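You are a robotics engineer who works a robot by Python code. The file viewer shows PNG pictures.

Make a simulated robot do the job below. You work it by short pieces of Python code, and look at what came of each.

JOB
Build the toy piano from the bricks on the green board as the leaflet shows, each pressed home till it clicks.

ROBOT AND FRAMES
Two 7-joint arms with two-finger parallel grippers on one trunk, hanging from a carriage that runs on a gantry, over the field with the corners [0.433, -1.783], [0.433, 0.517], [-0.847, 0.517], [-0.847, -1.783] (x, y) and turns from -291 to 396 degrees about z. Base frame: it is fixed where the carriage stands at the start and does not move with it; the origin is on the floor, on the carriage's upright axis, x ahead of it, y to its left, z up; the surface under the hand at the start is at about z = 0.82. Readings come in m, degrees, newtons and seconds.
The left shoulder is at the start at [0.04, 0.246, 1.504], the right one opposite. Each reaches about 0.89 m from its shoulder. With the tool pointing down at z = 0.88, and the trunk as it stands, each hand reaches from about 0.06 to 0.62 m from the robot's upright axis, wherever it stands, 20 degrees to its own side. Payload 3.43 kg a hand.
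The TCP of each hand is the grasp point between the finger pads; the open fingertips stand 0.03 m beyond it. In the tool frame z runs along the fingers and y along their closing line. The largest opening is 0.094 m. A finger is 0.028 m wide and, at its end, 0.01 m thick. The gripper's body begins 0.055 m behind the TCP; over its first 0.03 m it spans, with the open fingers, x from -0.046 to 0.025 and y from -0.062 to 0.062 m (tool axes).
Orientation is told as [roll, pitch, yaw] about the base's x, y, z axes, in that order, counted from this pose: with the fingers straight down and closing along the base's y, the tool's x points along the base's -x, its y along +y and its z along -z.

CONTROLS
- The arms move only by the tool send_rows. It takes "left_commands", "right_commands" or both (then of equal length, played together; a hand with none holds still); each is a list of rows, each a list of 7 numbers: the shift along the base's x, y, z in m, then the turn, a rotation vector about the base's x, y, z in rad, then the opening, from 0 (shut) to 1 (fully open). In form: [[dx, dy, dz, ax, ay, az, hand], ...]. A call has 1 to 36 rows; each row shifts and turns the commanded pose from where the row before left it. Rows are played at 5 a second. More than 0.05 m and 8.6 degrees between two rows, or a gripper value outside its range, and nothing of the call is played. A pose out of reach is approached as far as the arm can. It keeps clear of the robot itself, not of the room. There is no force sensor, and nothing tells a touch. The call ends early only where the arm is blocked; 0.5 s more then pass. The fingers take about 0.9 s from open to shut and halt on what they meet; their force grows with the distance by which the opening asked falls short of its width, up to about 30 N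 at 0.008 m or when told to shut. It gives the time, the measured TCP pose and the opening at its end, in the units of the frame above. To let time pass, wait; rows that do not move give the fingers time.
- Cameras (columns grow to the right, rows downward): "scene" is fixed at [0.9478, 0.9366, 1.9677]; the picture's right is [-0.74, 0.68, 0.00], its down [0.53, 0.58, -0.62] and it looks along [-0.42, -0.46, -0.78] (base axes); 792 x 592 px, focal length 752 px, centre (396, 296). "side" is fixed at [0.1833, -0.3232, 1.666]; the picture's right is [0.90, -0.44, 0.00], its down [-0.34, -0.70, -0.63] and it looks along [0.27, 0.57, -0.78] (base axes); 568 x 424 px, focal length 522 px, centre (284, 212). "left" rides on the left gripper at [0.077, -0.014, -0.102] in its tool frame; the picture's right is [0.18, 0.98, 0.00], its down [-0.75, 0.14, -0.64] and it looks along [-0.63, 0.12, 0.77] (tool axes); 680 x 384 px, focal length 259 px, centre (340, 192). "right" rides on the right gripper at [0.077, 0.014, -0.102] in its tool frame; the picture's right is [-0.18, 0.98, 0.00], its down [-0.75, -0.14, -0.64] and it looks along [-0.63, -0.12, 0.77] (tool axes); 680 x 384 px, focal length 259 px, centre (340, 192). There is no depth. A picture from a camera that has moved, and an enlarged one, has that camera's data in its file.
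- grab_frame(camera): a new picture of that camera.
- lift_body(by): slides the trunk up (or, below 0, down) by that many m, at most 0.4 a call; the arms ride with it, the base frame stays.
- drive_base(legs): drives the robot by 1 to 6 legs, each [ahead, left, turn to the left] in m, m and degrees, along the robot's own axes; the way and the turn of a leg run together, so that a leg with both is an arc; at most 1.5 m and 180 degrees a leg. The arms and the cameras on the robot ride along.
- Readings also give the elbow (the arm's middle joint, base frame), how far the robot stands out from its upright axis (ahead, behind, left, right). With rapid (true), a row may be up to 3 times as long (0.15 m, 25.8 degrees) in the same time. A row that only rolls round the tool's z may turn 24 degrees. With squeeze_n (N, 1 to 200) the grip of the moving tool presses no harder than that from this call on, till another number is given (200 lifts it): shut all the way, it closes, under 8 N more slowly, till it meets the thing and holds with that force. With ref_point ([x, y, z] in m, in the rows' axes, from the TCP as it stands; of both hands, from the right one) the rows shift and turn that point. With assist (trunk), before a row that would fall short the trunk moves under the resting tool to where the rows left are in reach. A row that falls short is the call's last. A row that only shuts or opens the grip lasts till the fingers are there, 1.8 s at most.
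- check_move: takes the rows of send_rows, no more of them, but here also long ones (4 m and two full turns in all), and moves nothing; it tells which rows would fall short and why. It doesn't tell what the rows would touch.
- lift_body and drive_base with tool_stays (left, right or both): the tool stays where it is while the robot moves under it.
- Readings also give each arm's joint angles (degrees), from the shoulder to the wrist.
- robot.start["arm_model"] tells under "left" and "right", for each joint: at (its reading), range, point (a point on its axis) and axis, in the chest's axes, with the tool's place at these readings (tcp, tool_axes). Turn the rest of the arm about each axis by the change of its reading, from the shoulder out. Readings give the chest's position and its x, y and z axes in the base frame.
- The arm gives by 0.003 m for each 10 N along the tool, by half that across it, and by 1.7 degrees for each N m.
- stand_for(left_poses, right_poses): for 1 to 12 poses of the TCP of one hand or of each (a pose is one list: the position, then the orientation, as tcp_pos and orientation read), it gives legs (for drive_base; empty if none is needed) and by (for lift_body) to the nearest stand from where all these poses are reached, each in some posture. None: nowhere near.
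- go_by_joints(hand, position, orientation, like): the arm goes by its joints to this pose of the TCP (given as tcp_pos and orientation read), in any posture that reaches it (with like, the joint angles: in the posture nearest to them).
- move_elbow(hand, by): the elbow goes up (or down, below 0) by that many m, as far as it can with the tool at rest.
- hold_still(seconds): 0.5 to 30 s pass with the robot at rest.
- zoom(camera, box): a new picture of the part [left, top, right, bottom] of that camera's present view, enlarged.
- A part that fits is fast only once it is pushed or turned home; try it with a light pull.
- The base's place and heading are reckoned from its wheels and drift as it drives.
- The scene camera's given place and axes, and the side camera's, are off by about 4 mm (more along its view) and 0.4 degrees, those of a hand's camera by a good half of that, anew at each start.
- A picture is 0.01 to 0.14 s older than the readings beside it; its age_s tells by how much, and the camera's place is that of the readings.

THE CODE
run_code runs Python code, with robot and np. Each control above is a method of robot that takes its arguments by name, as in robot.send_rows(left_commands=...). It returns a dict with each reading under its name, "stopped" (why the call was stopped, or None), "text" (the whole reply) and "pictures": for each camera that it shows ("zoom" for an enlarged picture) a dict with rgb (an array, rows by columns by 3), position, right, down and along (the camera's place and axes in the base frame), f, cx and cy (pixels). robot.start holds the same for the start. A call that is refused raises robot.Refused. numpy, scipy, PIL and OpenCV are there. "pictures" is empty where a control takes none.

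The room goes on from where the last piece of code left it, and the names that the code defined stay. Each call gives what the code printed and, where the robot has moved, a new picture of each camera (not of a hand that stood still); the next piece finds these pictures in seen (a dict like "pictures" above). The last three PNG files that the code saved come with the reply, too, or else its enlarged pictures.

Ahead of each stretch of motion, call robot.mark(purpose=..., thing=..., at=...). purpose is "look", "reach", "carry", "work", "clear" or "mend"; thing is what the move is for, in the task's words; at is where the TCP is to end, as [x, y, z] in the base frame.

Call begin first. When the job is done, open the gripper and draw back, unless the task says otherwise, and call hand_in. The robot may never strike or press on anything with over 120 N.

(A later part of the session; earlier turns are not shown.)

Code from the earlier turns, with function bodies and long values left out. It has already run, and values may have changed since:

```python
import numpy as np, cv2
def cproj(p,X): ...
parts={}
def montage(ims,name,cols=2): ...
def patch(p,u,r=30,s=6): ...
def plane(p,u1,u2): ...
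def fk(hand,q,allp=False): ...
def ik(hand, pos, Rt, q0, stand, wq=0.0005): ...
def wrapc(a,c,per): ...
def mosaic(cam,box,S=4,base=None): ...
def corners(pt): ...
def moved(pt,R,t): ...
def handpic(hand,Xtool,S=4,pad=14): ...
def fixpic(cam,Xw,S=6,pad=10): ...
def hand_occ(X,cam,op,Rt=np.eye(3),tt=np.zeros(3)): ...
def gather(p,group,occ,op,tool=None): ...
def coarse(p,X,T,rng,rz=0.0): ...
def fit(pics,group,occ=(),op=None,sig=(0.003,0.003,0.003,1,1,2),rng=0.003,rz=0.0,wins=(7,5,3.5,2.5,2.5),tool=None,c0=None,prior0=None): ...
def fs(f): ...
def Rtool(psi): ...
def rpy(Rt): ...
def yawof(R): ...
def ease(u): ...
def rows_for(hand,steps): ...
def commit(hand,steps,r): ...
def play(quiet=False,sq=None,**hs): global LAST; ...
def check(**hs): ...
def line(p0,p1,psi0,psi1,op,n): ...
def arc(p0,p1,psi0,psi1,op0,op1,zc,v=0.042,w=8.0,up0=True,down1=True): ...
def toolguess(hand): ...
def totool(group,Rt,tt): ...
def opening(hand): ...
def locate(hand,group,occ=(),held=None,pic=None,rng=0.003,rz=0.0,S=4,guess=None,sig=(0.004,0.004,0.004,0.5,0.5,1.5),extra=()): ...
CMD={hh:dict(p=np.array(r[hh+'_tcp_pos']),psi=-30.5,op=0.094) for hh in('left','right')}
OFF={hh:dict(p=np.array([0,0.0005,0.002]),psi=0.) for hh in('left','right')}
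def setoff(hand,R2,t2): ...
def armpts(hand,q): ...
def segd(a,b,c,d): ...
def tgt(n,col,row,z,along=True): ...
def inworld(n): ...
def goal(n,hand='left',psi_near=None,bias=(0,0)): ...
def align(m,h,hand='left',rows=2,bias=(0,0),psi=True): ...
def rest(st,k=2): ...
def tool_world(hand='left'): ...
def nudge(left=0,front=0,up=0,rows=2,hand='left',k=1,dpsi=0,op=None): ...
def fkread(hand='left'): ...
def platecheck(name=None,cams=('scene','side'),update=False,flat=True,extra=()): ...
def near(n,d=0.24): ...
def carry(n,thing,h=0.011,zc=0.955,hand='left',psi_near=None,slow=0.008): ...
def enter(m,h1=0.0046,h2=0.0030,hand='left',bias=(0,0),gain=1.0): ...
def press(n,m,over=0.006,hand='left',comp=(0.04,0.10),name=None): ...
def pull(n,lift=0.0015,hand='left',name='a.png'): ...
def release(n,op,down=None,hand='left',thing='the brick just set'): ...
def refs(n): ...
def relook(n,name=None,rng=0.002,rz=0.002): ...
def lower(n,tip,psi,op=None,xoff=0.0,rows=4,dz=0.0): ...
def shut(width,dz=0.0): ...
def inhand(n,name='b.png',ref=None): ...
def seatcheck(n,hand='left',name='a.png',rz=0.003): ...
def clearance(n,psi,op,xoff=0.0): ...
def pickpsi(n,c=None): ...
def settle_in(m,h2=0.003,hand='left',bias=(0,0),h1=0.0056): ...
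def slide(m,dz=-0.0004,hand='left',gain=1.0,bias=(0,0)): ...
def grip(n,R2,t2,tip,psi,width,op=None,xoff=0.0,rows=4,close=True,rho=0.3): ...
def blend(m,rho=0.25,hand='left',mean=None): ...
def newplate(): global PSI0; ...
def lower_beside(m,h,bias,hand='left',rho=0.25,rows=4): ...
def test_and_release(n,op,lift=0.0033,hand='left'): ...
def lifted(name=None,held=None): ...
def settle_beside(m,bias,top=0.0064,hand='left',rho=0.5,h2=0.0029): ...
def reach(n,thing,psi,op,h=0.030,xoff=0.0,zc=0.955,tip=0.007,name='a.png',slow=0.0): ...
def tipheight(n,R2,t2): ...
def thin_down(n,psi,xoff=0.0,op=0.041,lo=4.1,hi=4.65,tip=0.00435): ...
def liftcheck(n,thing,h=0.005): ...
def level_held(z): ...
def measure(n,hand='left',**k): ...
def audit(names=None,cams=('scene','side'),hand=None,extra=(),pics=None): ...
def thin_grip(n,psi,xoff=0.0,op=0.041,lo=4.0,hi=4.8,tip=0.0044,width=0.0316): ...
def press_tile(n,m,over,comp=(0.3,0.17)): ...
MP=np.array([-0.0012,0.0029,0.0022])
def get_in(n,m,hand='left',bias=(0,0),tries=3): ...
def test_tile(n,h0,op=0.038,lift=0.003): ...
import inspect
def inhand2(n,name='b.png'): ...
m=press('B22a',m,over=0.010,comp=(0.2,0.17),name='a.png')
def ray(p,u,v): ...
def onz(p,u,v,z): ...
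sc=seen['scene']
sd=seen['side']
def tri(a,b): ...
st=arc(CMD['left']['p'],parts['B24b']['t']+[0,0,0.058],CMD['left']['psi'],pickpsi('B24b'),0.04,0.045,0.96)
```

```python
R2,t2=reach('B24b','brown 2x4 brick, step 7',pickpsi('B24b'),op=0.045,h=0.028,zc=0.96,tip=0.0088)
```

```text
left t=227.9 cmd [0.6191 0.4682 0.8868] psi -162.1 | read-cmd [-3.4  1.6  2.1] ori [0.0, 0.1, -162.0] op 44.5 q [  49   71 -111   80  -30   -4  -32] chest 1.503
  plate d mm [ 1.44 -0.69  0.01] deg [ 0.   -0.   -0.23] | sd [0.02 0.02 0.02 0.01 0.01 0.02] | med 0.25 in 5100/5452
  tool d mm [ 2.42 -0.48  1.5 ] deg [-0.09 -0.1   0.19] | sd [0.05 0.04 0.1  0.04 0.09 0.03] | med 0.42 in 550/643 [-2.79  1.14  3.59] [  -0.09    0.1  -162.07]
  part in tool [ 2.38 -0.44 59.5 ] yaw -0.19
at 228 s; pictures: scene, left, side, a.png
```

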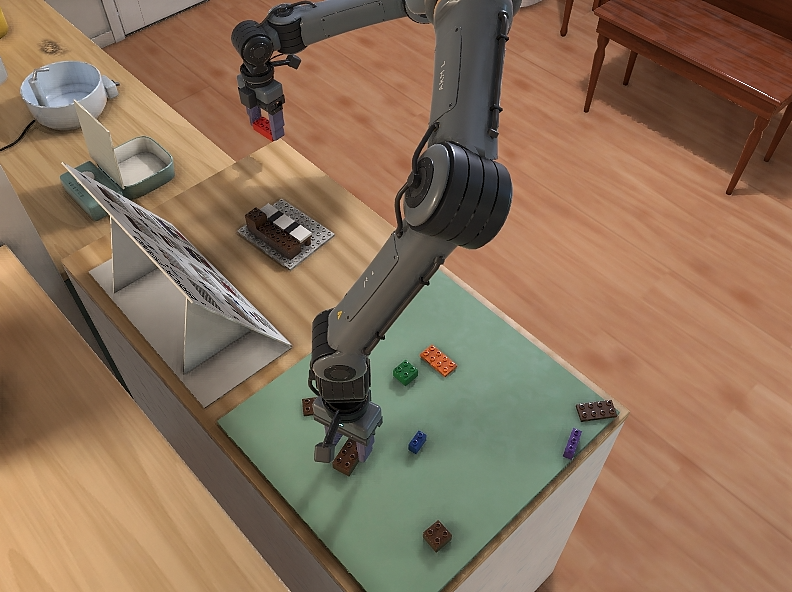

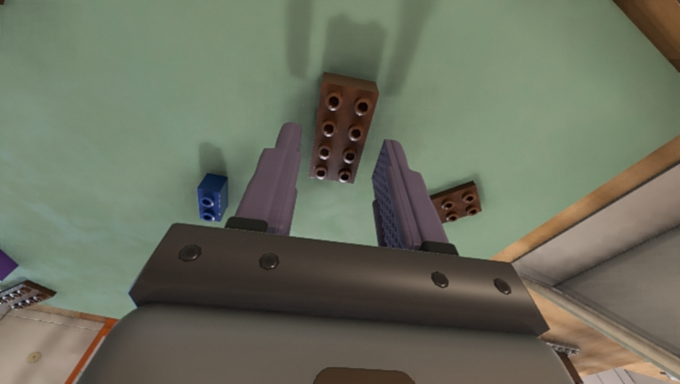

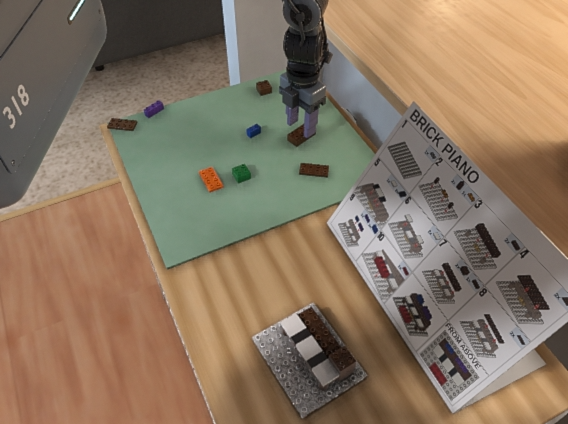

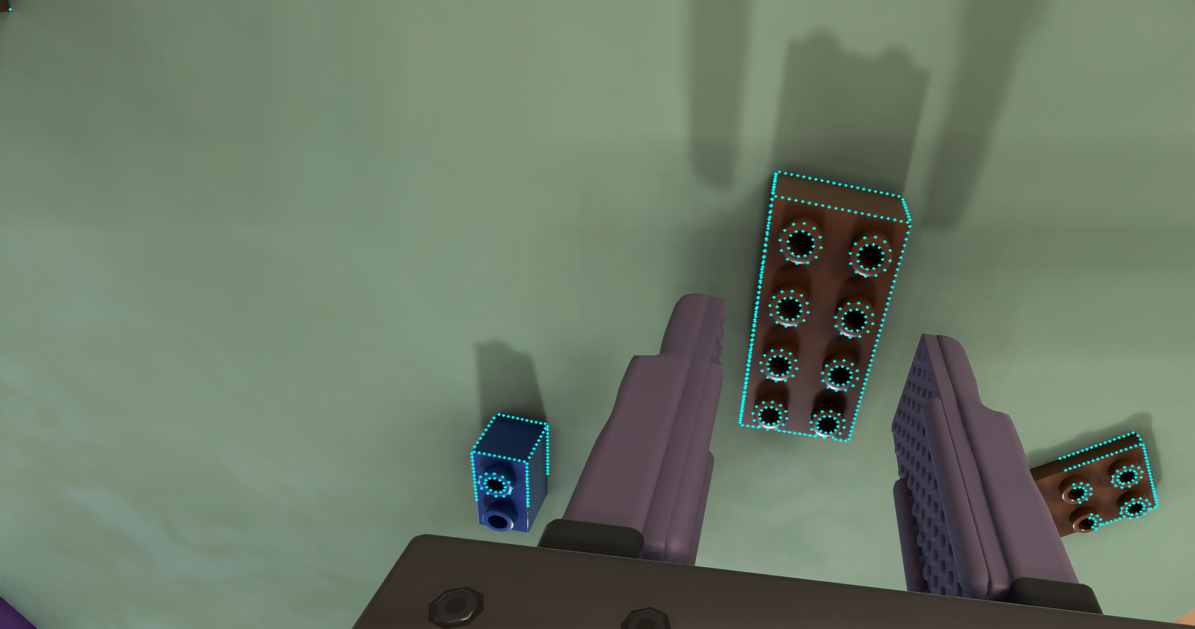

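```python
grip('B24b',R2,t2,0.009,pickpsi('B24b'),0.0316,op=0.044,rho=0.5)
pic=inhand('B24b')
```

```text
left t=230.2 cmd [0.6202 0.4688 0.8671] psi -162.2 | read-cmd [-1.8  2.9  0.5] ori [0.1, 0.1, -162.3] op 30.5 q [  49   67 -114   75  -26   -2  -31] chest 1.504
  tool d mm [-0.94  1.91 -0.54] deg [-0.01 -0.03 -0.07] | sd [0.17 0.39 0.31 0.19 0.33 0.19] | med 0.25 in 196/196 [-1.4   3.87  2.31] [  -0.01    0.03 -162.32]
  part d mm [ 0.6  -2.36 -0.3 ] deg [ 0.47  0.29 -0.59] | sd [0.12 0.12 0.16 0.3  0.17 0.12] | med 0.43 in 244/302
  in hand [-0.35 -0.45 38.16] [   0.46   -0.26 -179.35]
at 230 s; pictures: scene, left, side, b.png
```

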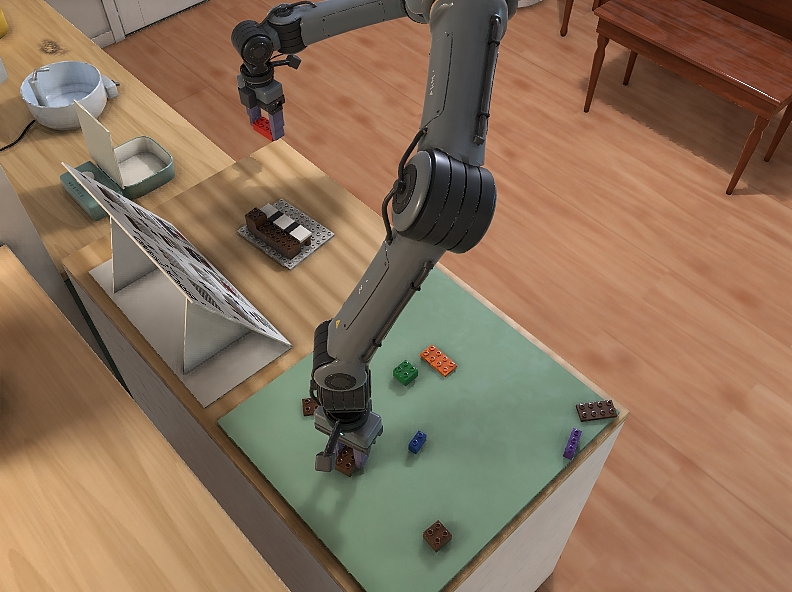

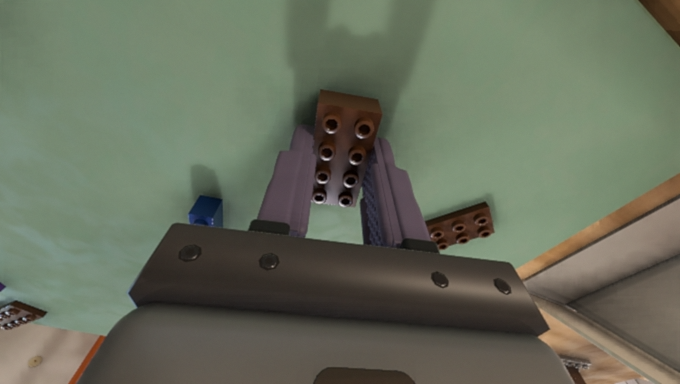

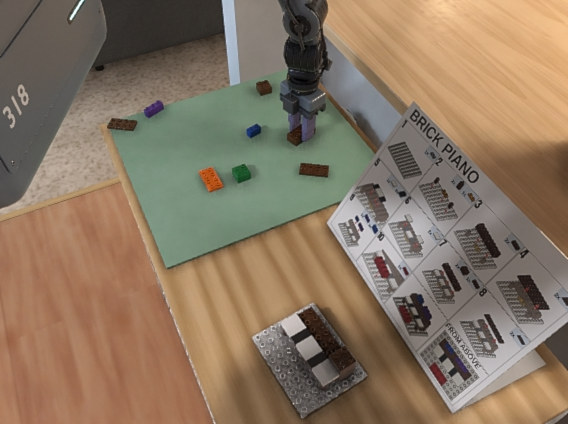

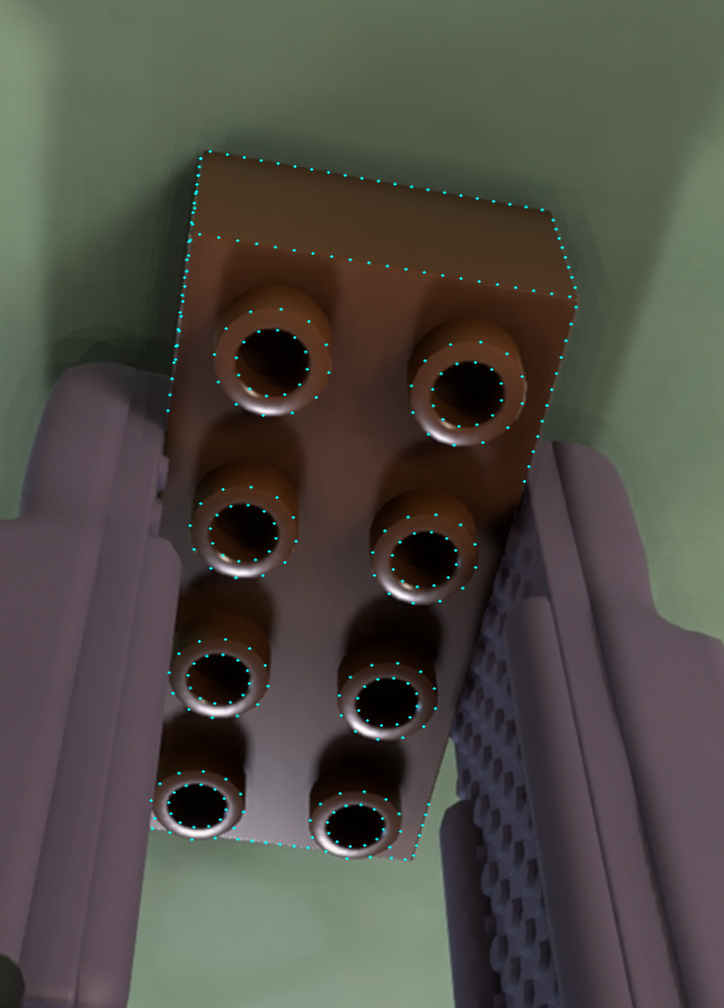

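```python
OFFP=dict(p=MP-parts['Base']['R']@np.array([0.001,-0.0008,0]),psi=-0.15)
carry('B24b','brown 2x4 brick, step 7',h=0.023,zc=0.97,slow=0.006)
OFF['left']['p']=MP.copy()
m=measure('B24b',update=True,rz=0.003)
```

```text
left t=235.1 cmd [ 0.4179 -0.0073  0.9129] psi -84.6 | read-cmd [0.2 4.  0.1] ori [0.2, 0.0, -84.8] op 30.7 q [ 50  14 -97  80 -65 -35  96] chest 1.503
  fk-cmd [-2.1  2.2  0.2]
  tool d mm [-1.73 -0.39 -0.57] deg [0.23 0.17 0.03] | sd [0.04 0.05 0.09 0.05 0.05 0.02] | med 0.42 in 1190/1348 off [-1.1   4.73  1.63] [  0.22  -0.17 -84.73]
  part d mm [ 0.13 -0.09 -0.19] deg [0.14 0.02 0.08] | sd [0.12 0.1  0.16 0.25 0.17 0.11] | med 0.40 in 272/302 in hand [-0.22 -0.54 37.97]
  ERR part-seat mm (left,front,up) [ 2.83 -1.15 22.61] deg [ 0.07  0.39 -0.05]
at 235 s; pictures: scene, left, side, a.png
```

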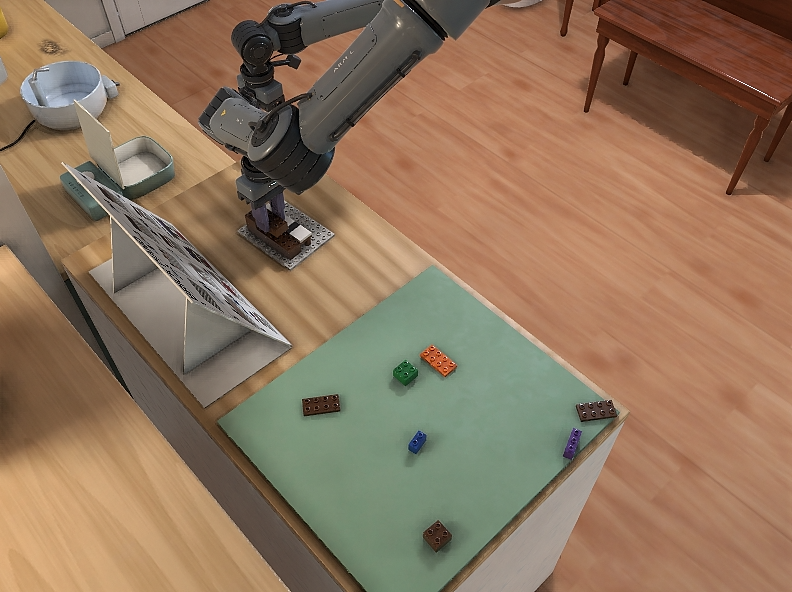

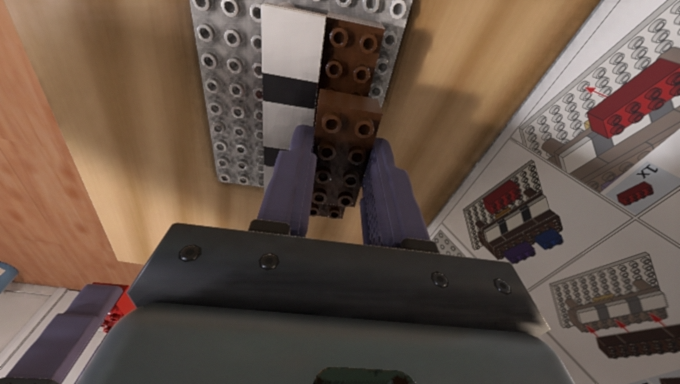

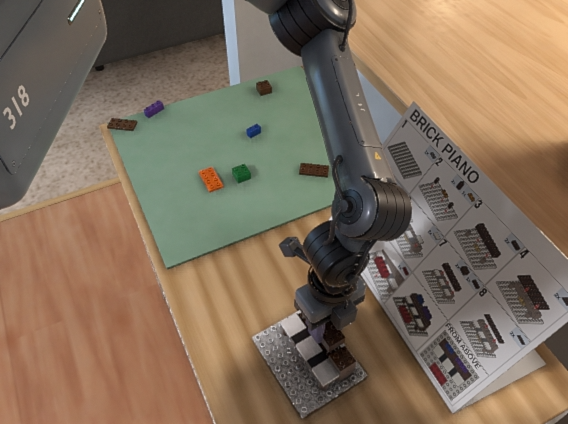

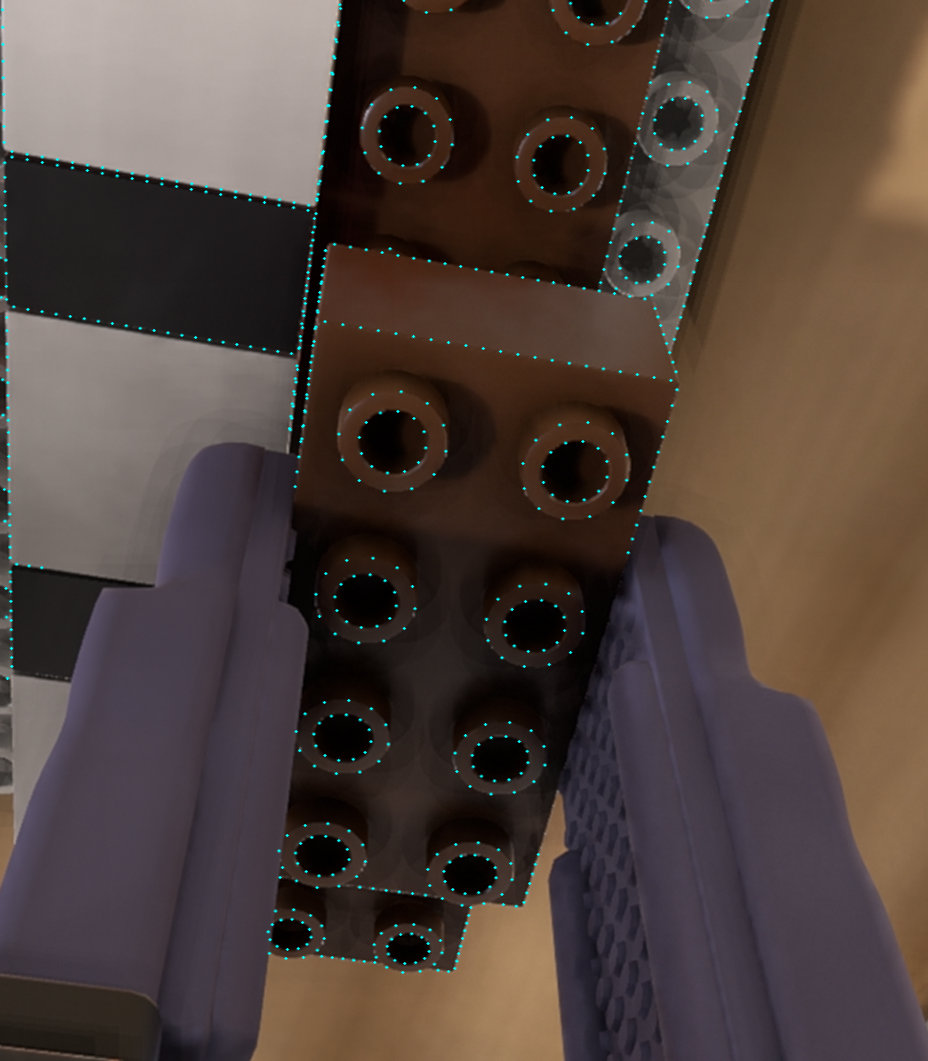

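```python
robot.mark(purpose='work',thing='press the brown 2x4 brick home, step 7',at=list(map(float,goal('B24b')[1])))
lower_beside(m,0.0054,(0.0009,-0.0006),rho=0.35)
m=measure('B24b',rng=0.002,rz=0.002,update=False)
```

```text
left t=236.2 cmd [ 0.4176 -0.0081  0.8953] psi -84.6 | read-cmd [-1.3  3.2 -0.4] ori [0.2, 0.0, -84.9] op 30.7 q [ 49  13 -98  76 -62 -34  93] chest 1.503
  tool d mm [-0.29 -0.34 -0.39] deg [ 0.22  0.16 -0.08] | sd [0.03 0.04 0.07 0.05 0.04 0.02] | med 0.41 in 1146/1306 off [-0.97  3.93  1.61] [  0.22  -0.16 -84.76]
  part d mm [ 0.05 -0.02 -0.08] deg [0.04 0.03 0.02] | sd [0.12 0.1  0.16 0.25 0.16 0.11] | med 0.41 in 266/302 in hand [-0.17 -0.55 37.9 ]
  ERR part-seat mm (left,front,up) [ 1.33 -0.81  5.09] deg [ 0.1   0.43 -0.1 ]
at 236 s; pictures: scene, left, side, a.png
```

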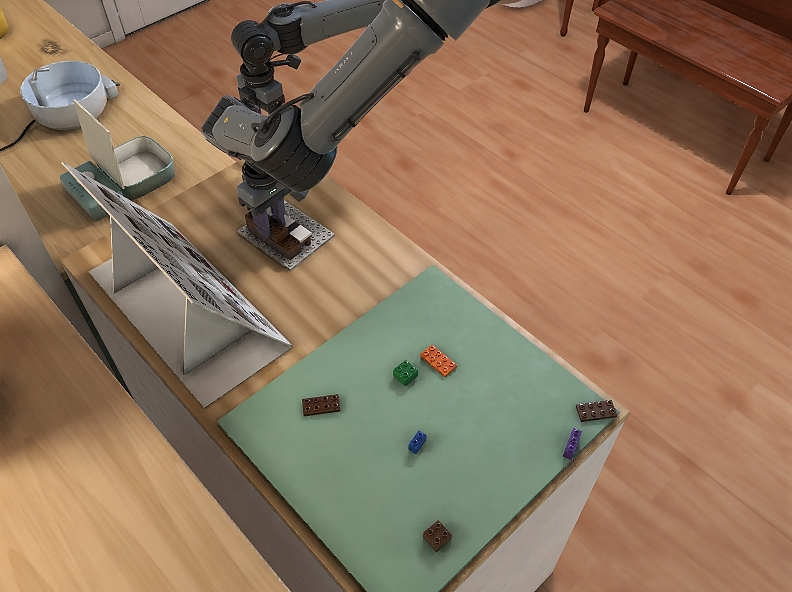

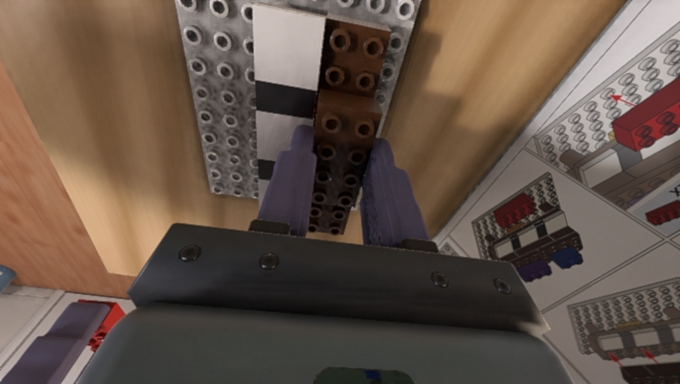

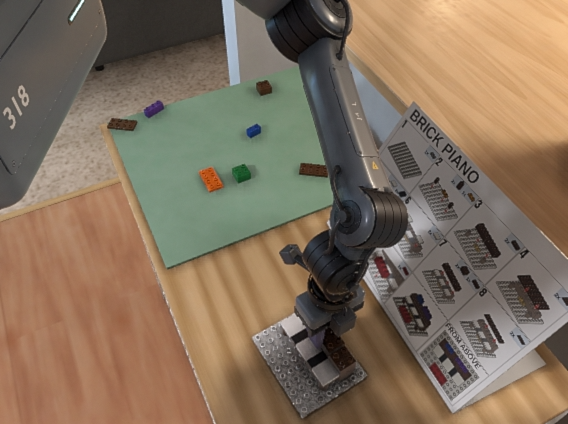

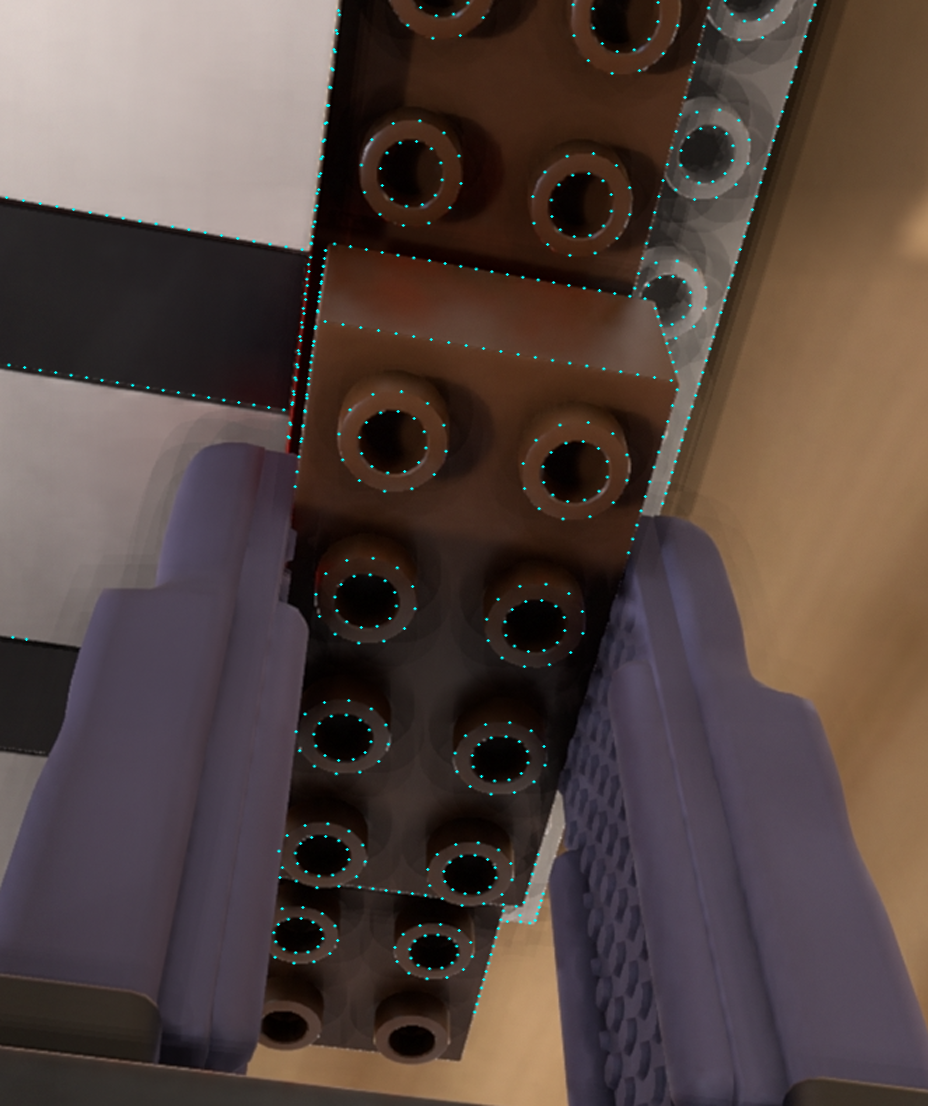

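```python
m=get_in('B24b',m)
```

```text
left t=237.3 cmd [ 0.4169 -0.0095  0.893 ] psi -84.5 | read-cmd [-1.5  2.7  0.3] ori [0.1, -0.1, -84.8] op 30.7 q [ 49  13 -98  76 -62 -34  93] chest 1.503
  tool d mm [-0.11  0.13  0.93] deg [0.11 0.19 0.07] | sd [0.03 0.03 0.07 0.05 0.04 0.02] | med 0.40 in 1133/1257 off [-1.18  4.13  2.53] [  0.11  -0.19 -84.59]
  part d mm [ 0.01  0.05 -0.02] deg [-0.13  0.01  0.07] | sd [0.12 0.12 0.16 0.29 0.17 0.11] | med 0.36 in 240/287 in hand [-0.21 -0.48 37.96]
  ERR part-seat mm (left,front,up) [0.15 0.19 3.67] deg [0.05 0.37 0.02]
at 237 s; pictures: scene, side, a.png
```

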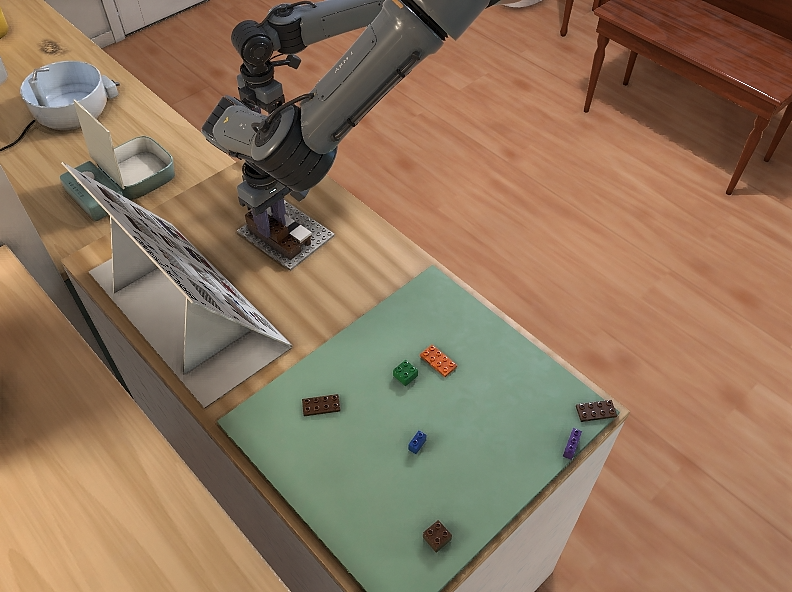

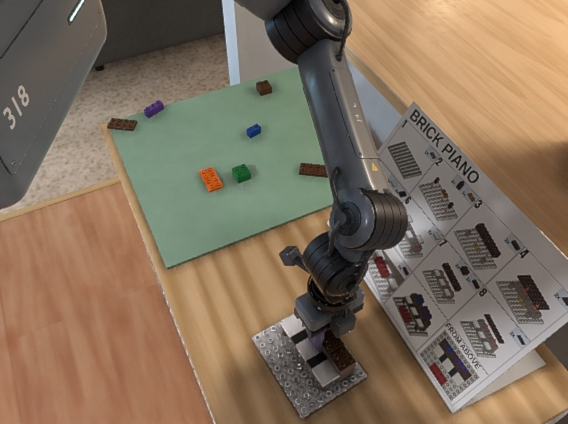

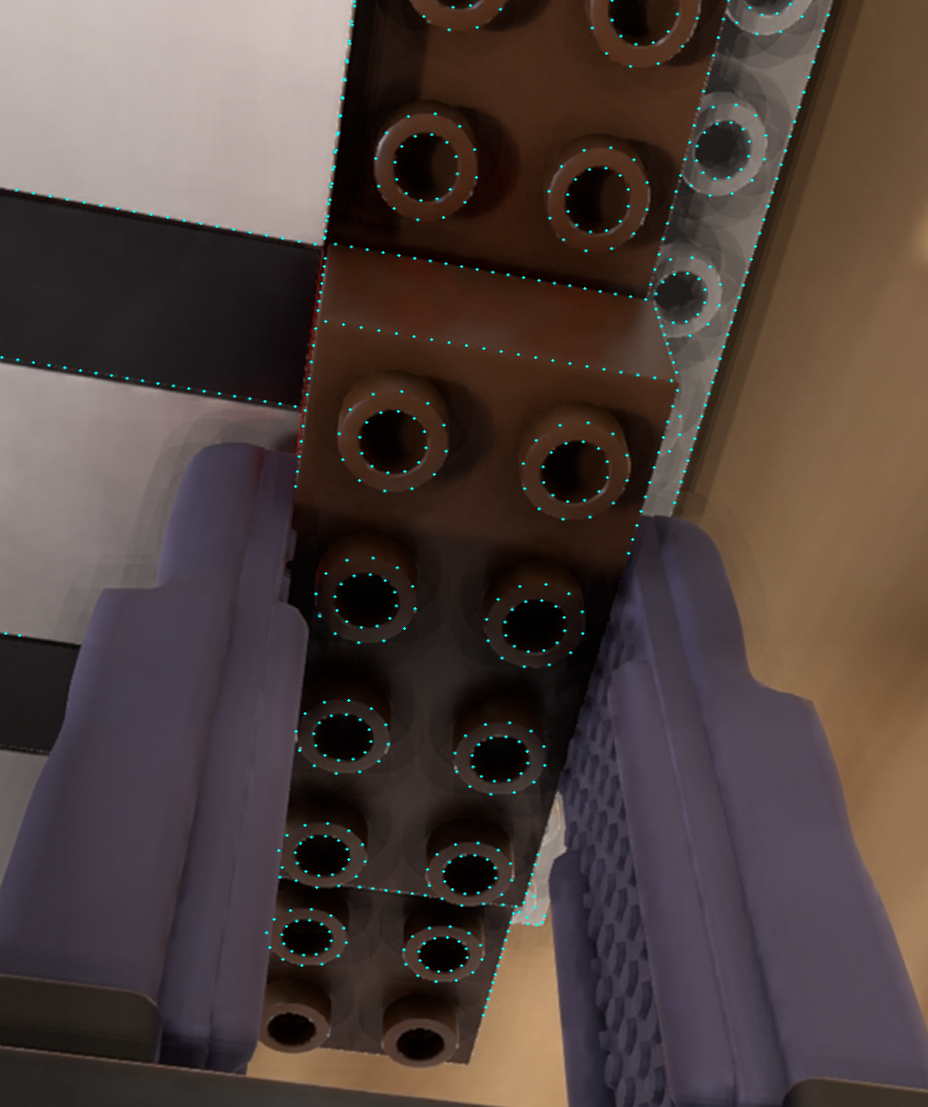

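```python
m=press('B24b',m,over=0.0105,comp=(0.2,0.17),name='a.png')
```

```text
left t=238.6 cmd [ 0.4149 -0.0076  0.8789] psi -84.5 | read-cmd [-0.4  0.8 11.1] ori [0.2, -0.1, -84.8] op 30.7 q [ 48  12 -98  75 -61 -35  92] chest 1.503
  tool d mm [ 0.12 -0.04  0.19] deg [0.22 0.2  0.02] | sd [0.03 0.03 0.07 0.05 0.04 0.02] | med 0.41 in 1122/1265 off [ 0.73  2.2  13.22] [  0.22  -0.2  -84.57]
  part d mm [-0.03  0.06  0.01] deg [-0.15 -0.    0.1 ] | sd [0.12 0.11 0.17 0.28 0.16 0.1 ] | med 0.33 in 246/286 in hand [-0.25 -0.47 37.99]
  ERR part-seat mm (left,front,up) [0.09 0.19 0.16] deg [0.05 0.24 0.01]
at 239 s; pictures: scene, left, side, a.png
```

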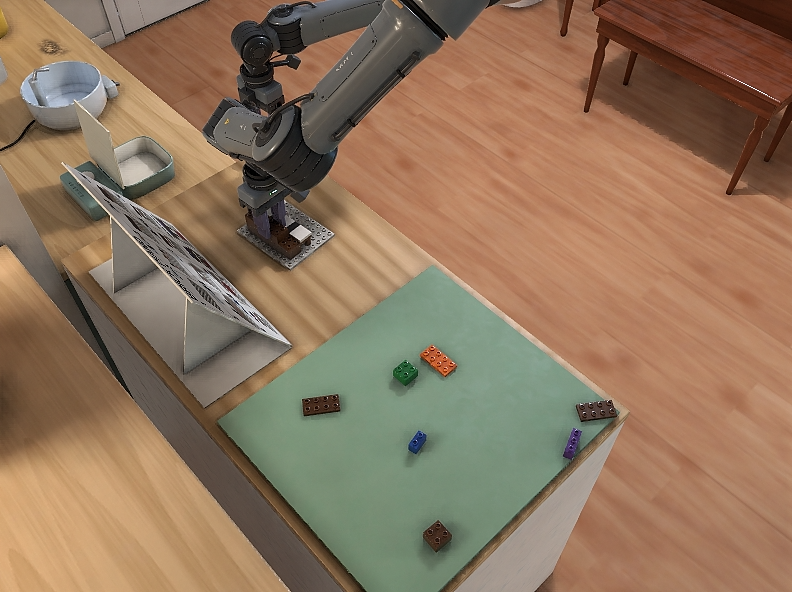

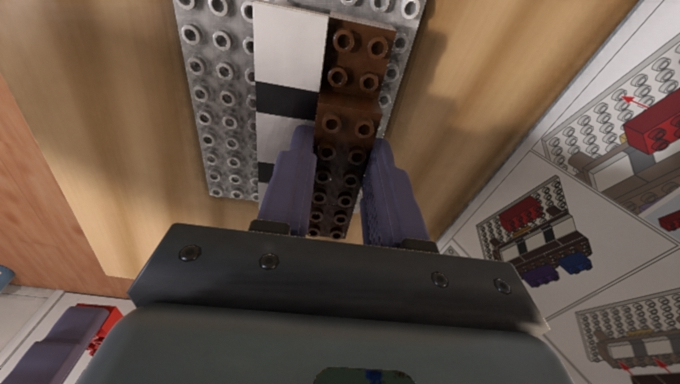

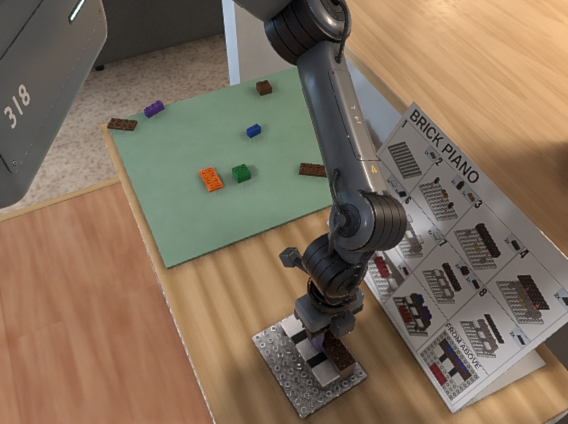

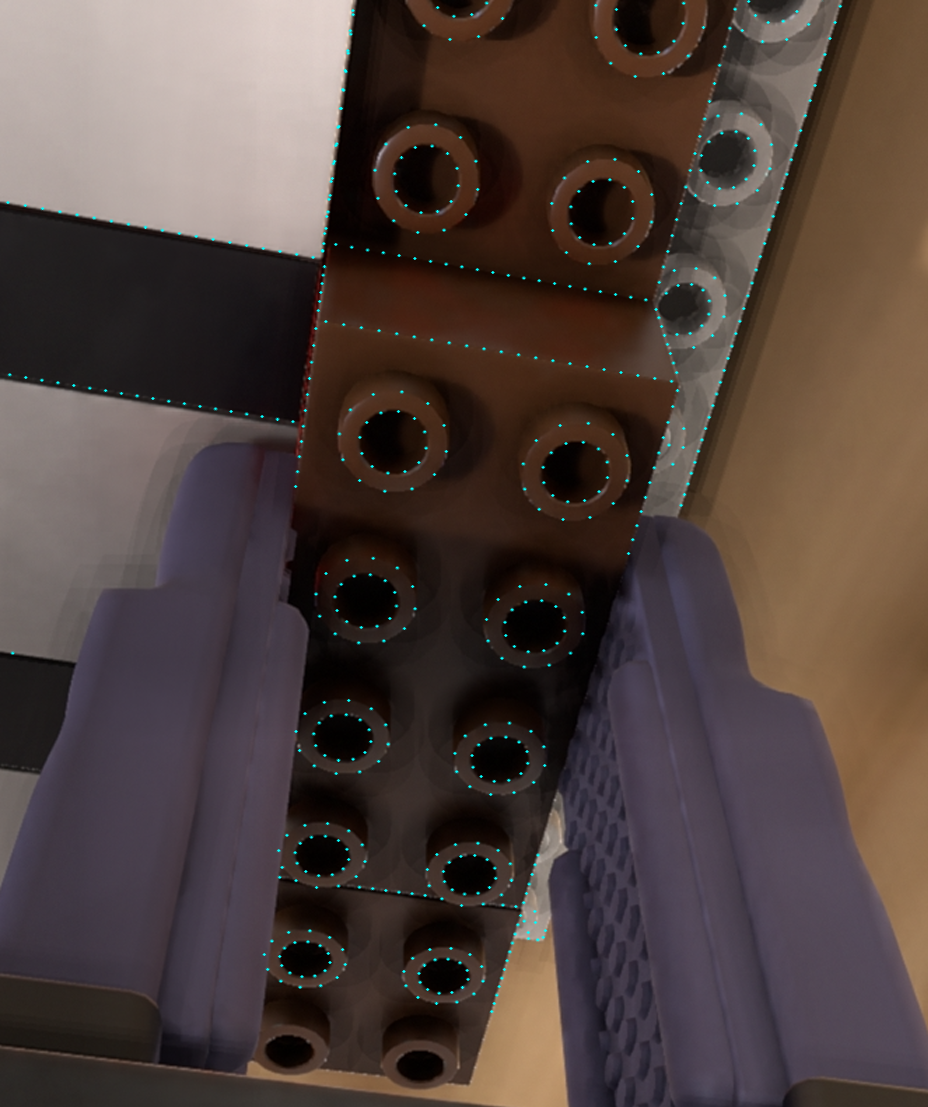

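```python
ps,grp=audit(['P44a','P44b','B22a','B24b','W2','W3'],extra=['B24b'])
X=np.vstack([corners(inworld(k)) for k in('B24b','B22a','P44b','P44a')])
from PIL import Image
for i,p in enumerate(ps):
    u=cproj(p,X);b=[int(max(0,u[:,0].min()-30)),int(max(0,u[:,1].min()-30)),int(u[:,0].max()+30),int(u[:,1].max()+90)]
    Image.fromarray(np.clip((p['rgb'][b[1]:b[3],b[0]:b[2]]/255.)**0.6*255,0,255).astype(np.uint8)).resize(((b[2]-b[0])*2,(b[3]-b[1])*2),Image.BICUBIC).save('v%d.png'%i)
```

```text
base d mm [-0.39 -0.31 -0.08] deg [-0.01  0.05 -0.1 ] | sd [0.03 0.03 0.04 0.05 0.05 0.02] | med 0.18 in 2482/2554
  P44a  d mm [ 0.02  0.01 -0.33] deg [0.   0.14 0.02] | sd [0.15 0.16 0.51 0.86 0.72 0.18] | med 0.12 in 52/56
  P44b  d mm [ 0.   -0.01  0.22] deg [ 0.29 -0.37 -0.03] | sd [0.15 0.18 0.36 0.52 0.46 0.17] | med 0.18 in 206/225
  B22a  d mm [-0.03  0.03 -0.2 ] deg [-0.02  0.24  0.01] | sd [0.17 0.17 0.61 0.52 0.5  0.18] | med 0.28 in 198/200
  B24b  d mm [-0.04 -0.05  0.15] deg [ 0.24 -0.05  0.02] | sd [0.14 0.17 0.17 0.31 0.43 0.16] | med 0.23 in 214/234
  W2    d mm [-0.05  0.03  0.08] deg [0.08 0.19 0.02] | sd [0.14 0.17 0.57 0.76 0.77 0.18] | med 0.33 in 120/132
  W3    d mm [ 0.03 -0.02  0.35] deg [-0.06 -0.16 -0.  ] | sd [0.14 0.18 0.26 0.55 0.57 0.19] | med 0.17 in 132/132
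at 239 s; pictures: v0.png, v1.png
```

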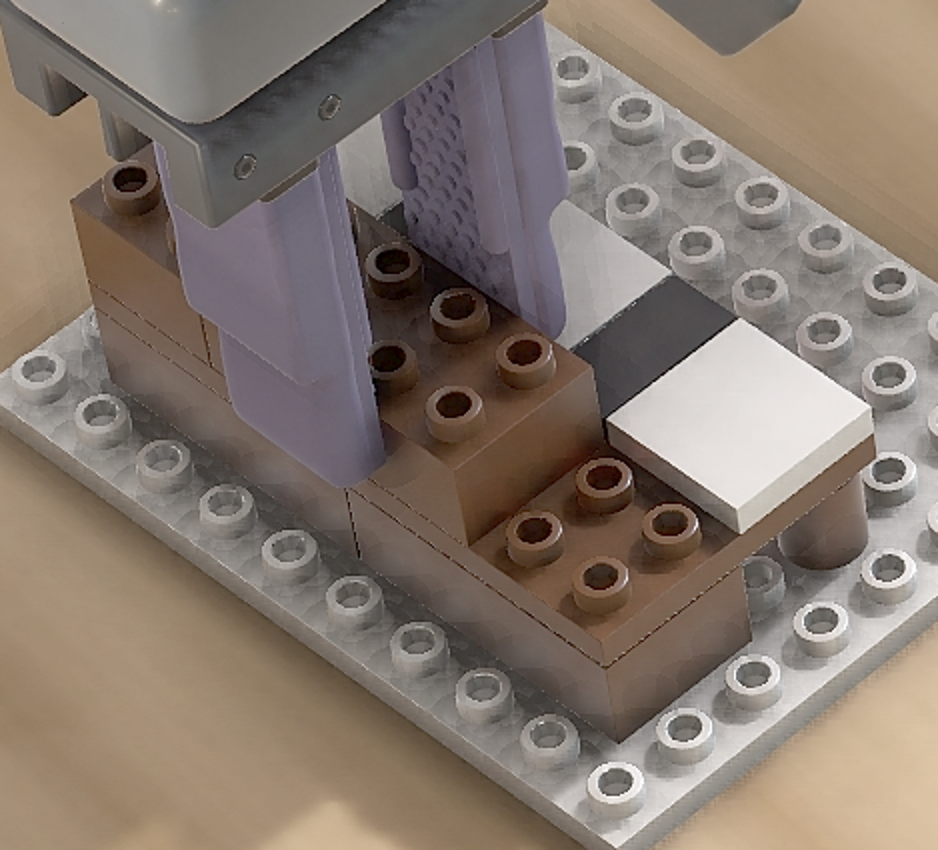

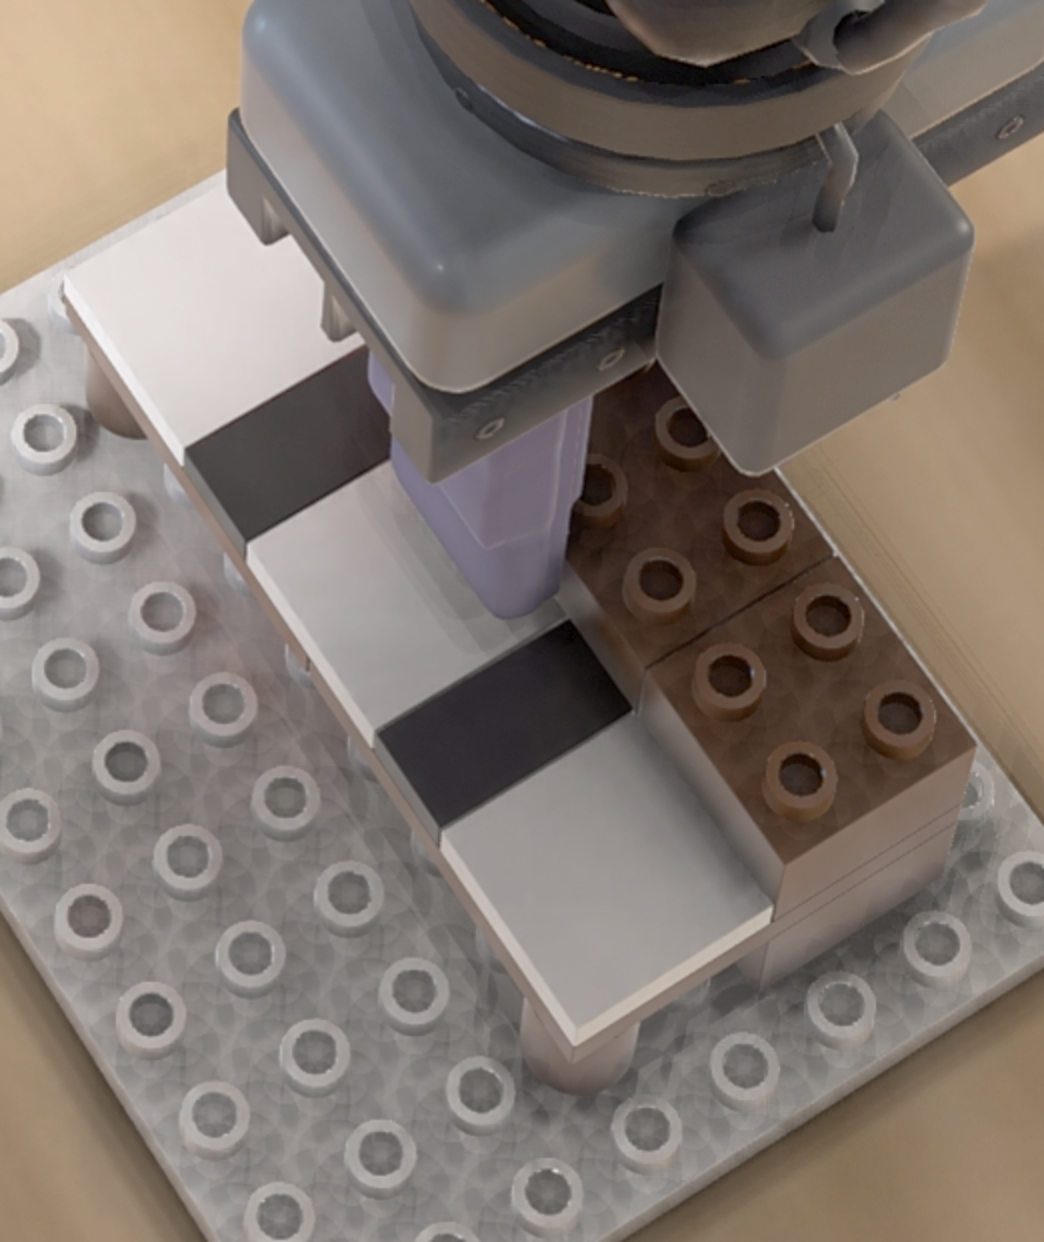

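```python
f,ps=platecheck(update=True);newplate()
test_and_release('B24b',op=0.039,lift=0.003)
```

```text
plate d mm [-0.38 -0.33 -0.01] deg [ 0.    0.   -0.11] | sd [0.02 0.02 0.02 0.01 0.01 0.02] | med 0.27 in 3540/3900
left t=239.6 cmd [ 0.4169 -0.0095  0.8924] psi -84.5 | read-cmd [-1.8  4.3  2. ] ori [0.3, 0.0, -84.8] op 30.7 q [ 49  13 -98  76 -62 -35  93] chest 1.501
  tool d mm [0.47 0.38 0.19] deg [ 0.21  0.22 -0.09] | sd [0.03 0.03 0.07 0.05 0.04 0.02] | med 0.41 in 1121/1265 off [-1.64  3.73 -0.28] [  0.21  -0.22 -84.66]
  part d mm [-0.01  0.07 -0.01] deg [-0.18  0.02  0.12] | sd [0.12 0.12 0.16 0.29 0.16 0.11] | med 0.36 in 249/286 in hand [-0.23 -0.46 37.96]
  ERR part-seat mm (left,front,up) [0.11 0.19 0.18] deg [0.05 0.22 0.01]
  plate lifted by about 2.8 mm reading says [-1.8  4.3  5. ]
  plate d mm [0.78 0.76 2.84] deg [ 0.11 -0.07 -0.04] | sd [0.03 0.03 0.04 0.04 0.05 0.02] | med 0.26 in 3454/3871
  PULL: base rose 2.88 mm there; part over seat 0.18
at 241 s; pictures: scene, left, side, 2258_zoom.png, 2259_zoom.png, 2260_zoom.png
```

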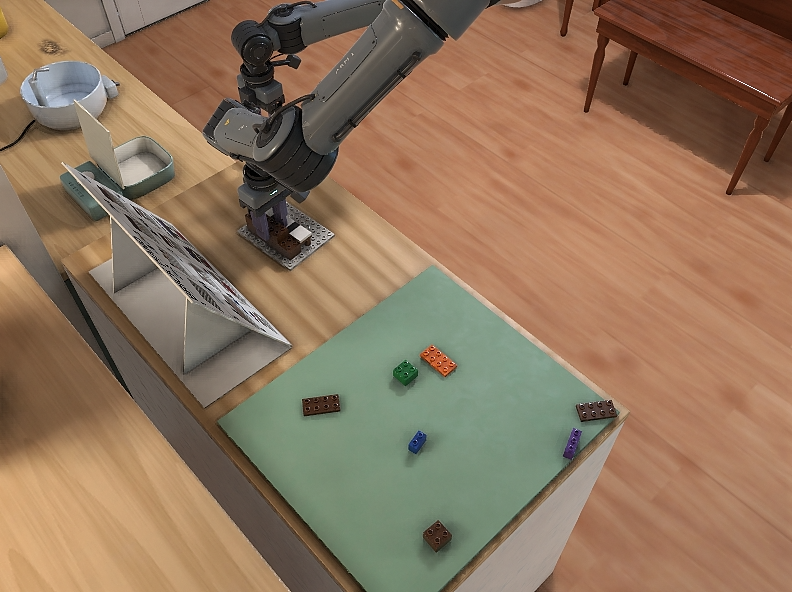

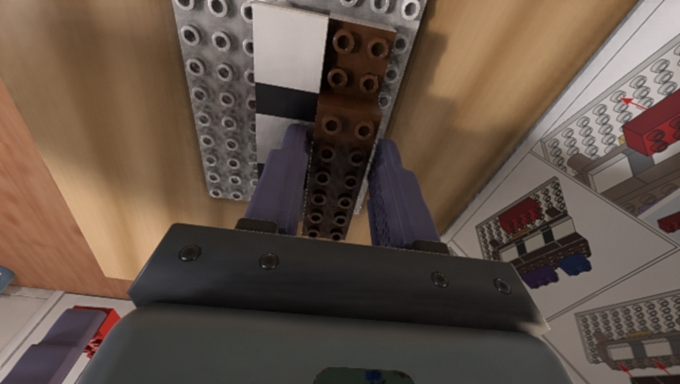

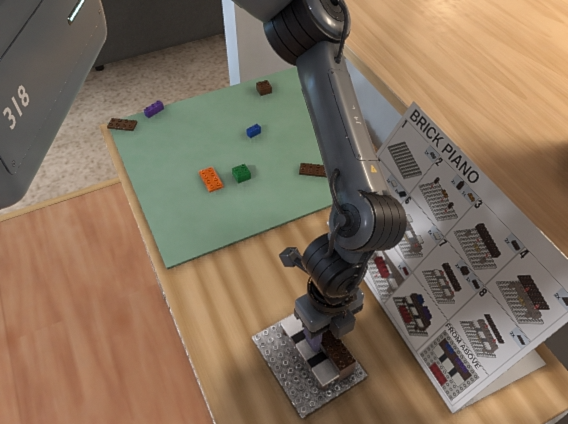

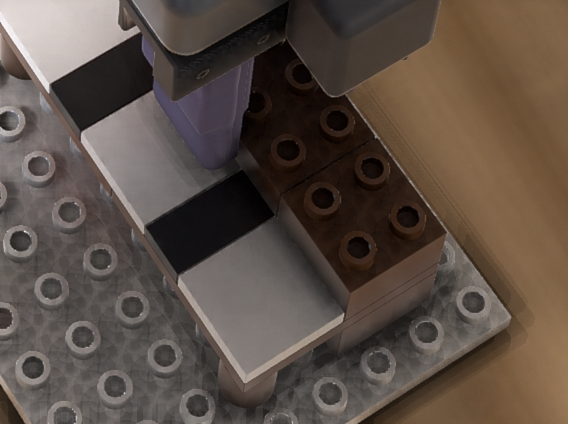

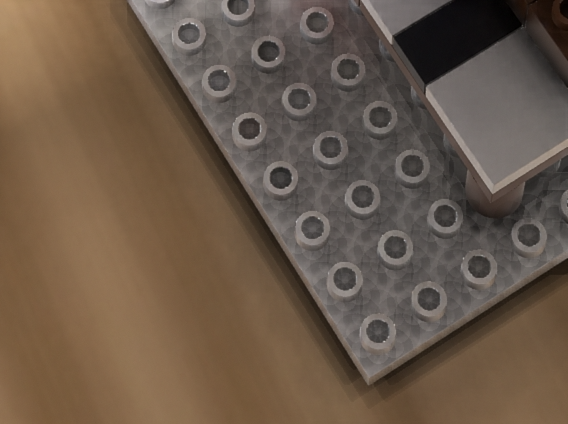

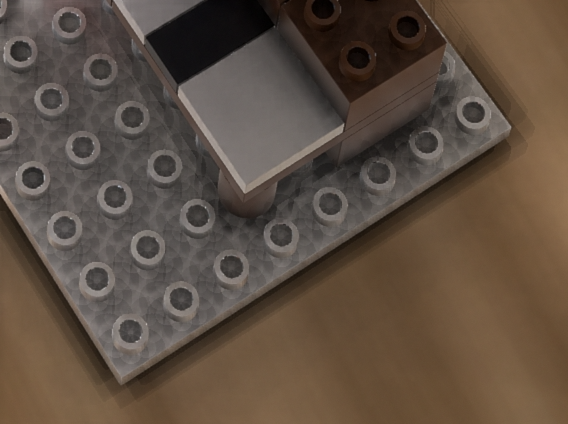

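```python
R2,t2=reach('B22b','brown 2x2 brick, step 7',pickpsi('B22b'),op=0.045,h=0.028,zc=0.96,tip=0.009)
```

```text
left t=245.4 cmd [0.6122 0.6622 0.8868] psi -93.0 | read-cmd [-1.1  3.1  1.4] ori [-0.2, 0.1, -92.8] op 44.4 q [  34   74 -110   57  -16   19   28] chest 1.503
  plate d mm [0.45 0.66 0.01] deg [ 0.  -0.  -0.1] | sd [0.02 0.02 0.02 0.01 0.01 0.02] | med 0.27 in 5049/5399
  tool d mm [-1.54  0.33  1.63] deg [-0.2   0.12  0.07] | sd [0.21 0.08 0.35 0.25 0.3  0.21] | med 0.43 in 224/244 [-0.73  4.02  3.73] [ -0.2   -0.12 -93.06]
  part in tool [-1.48  0.42 59.63] yaw -0.07
at 245 s; pictures: scene, left, side, a.png
```

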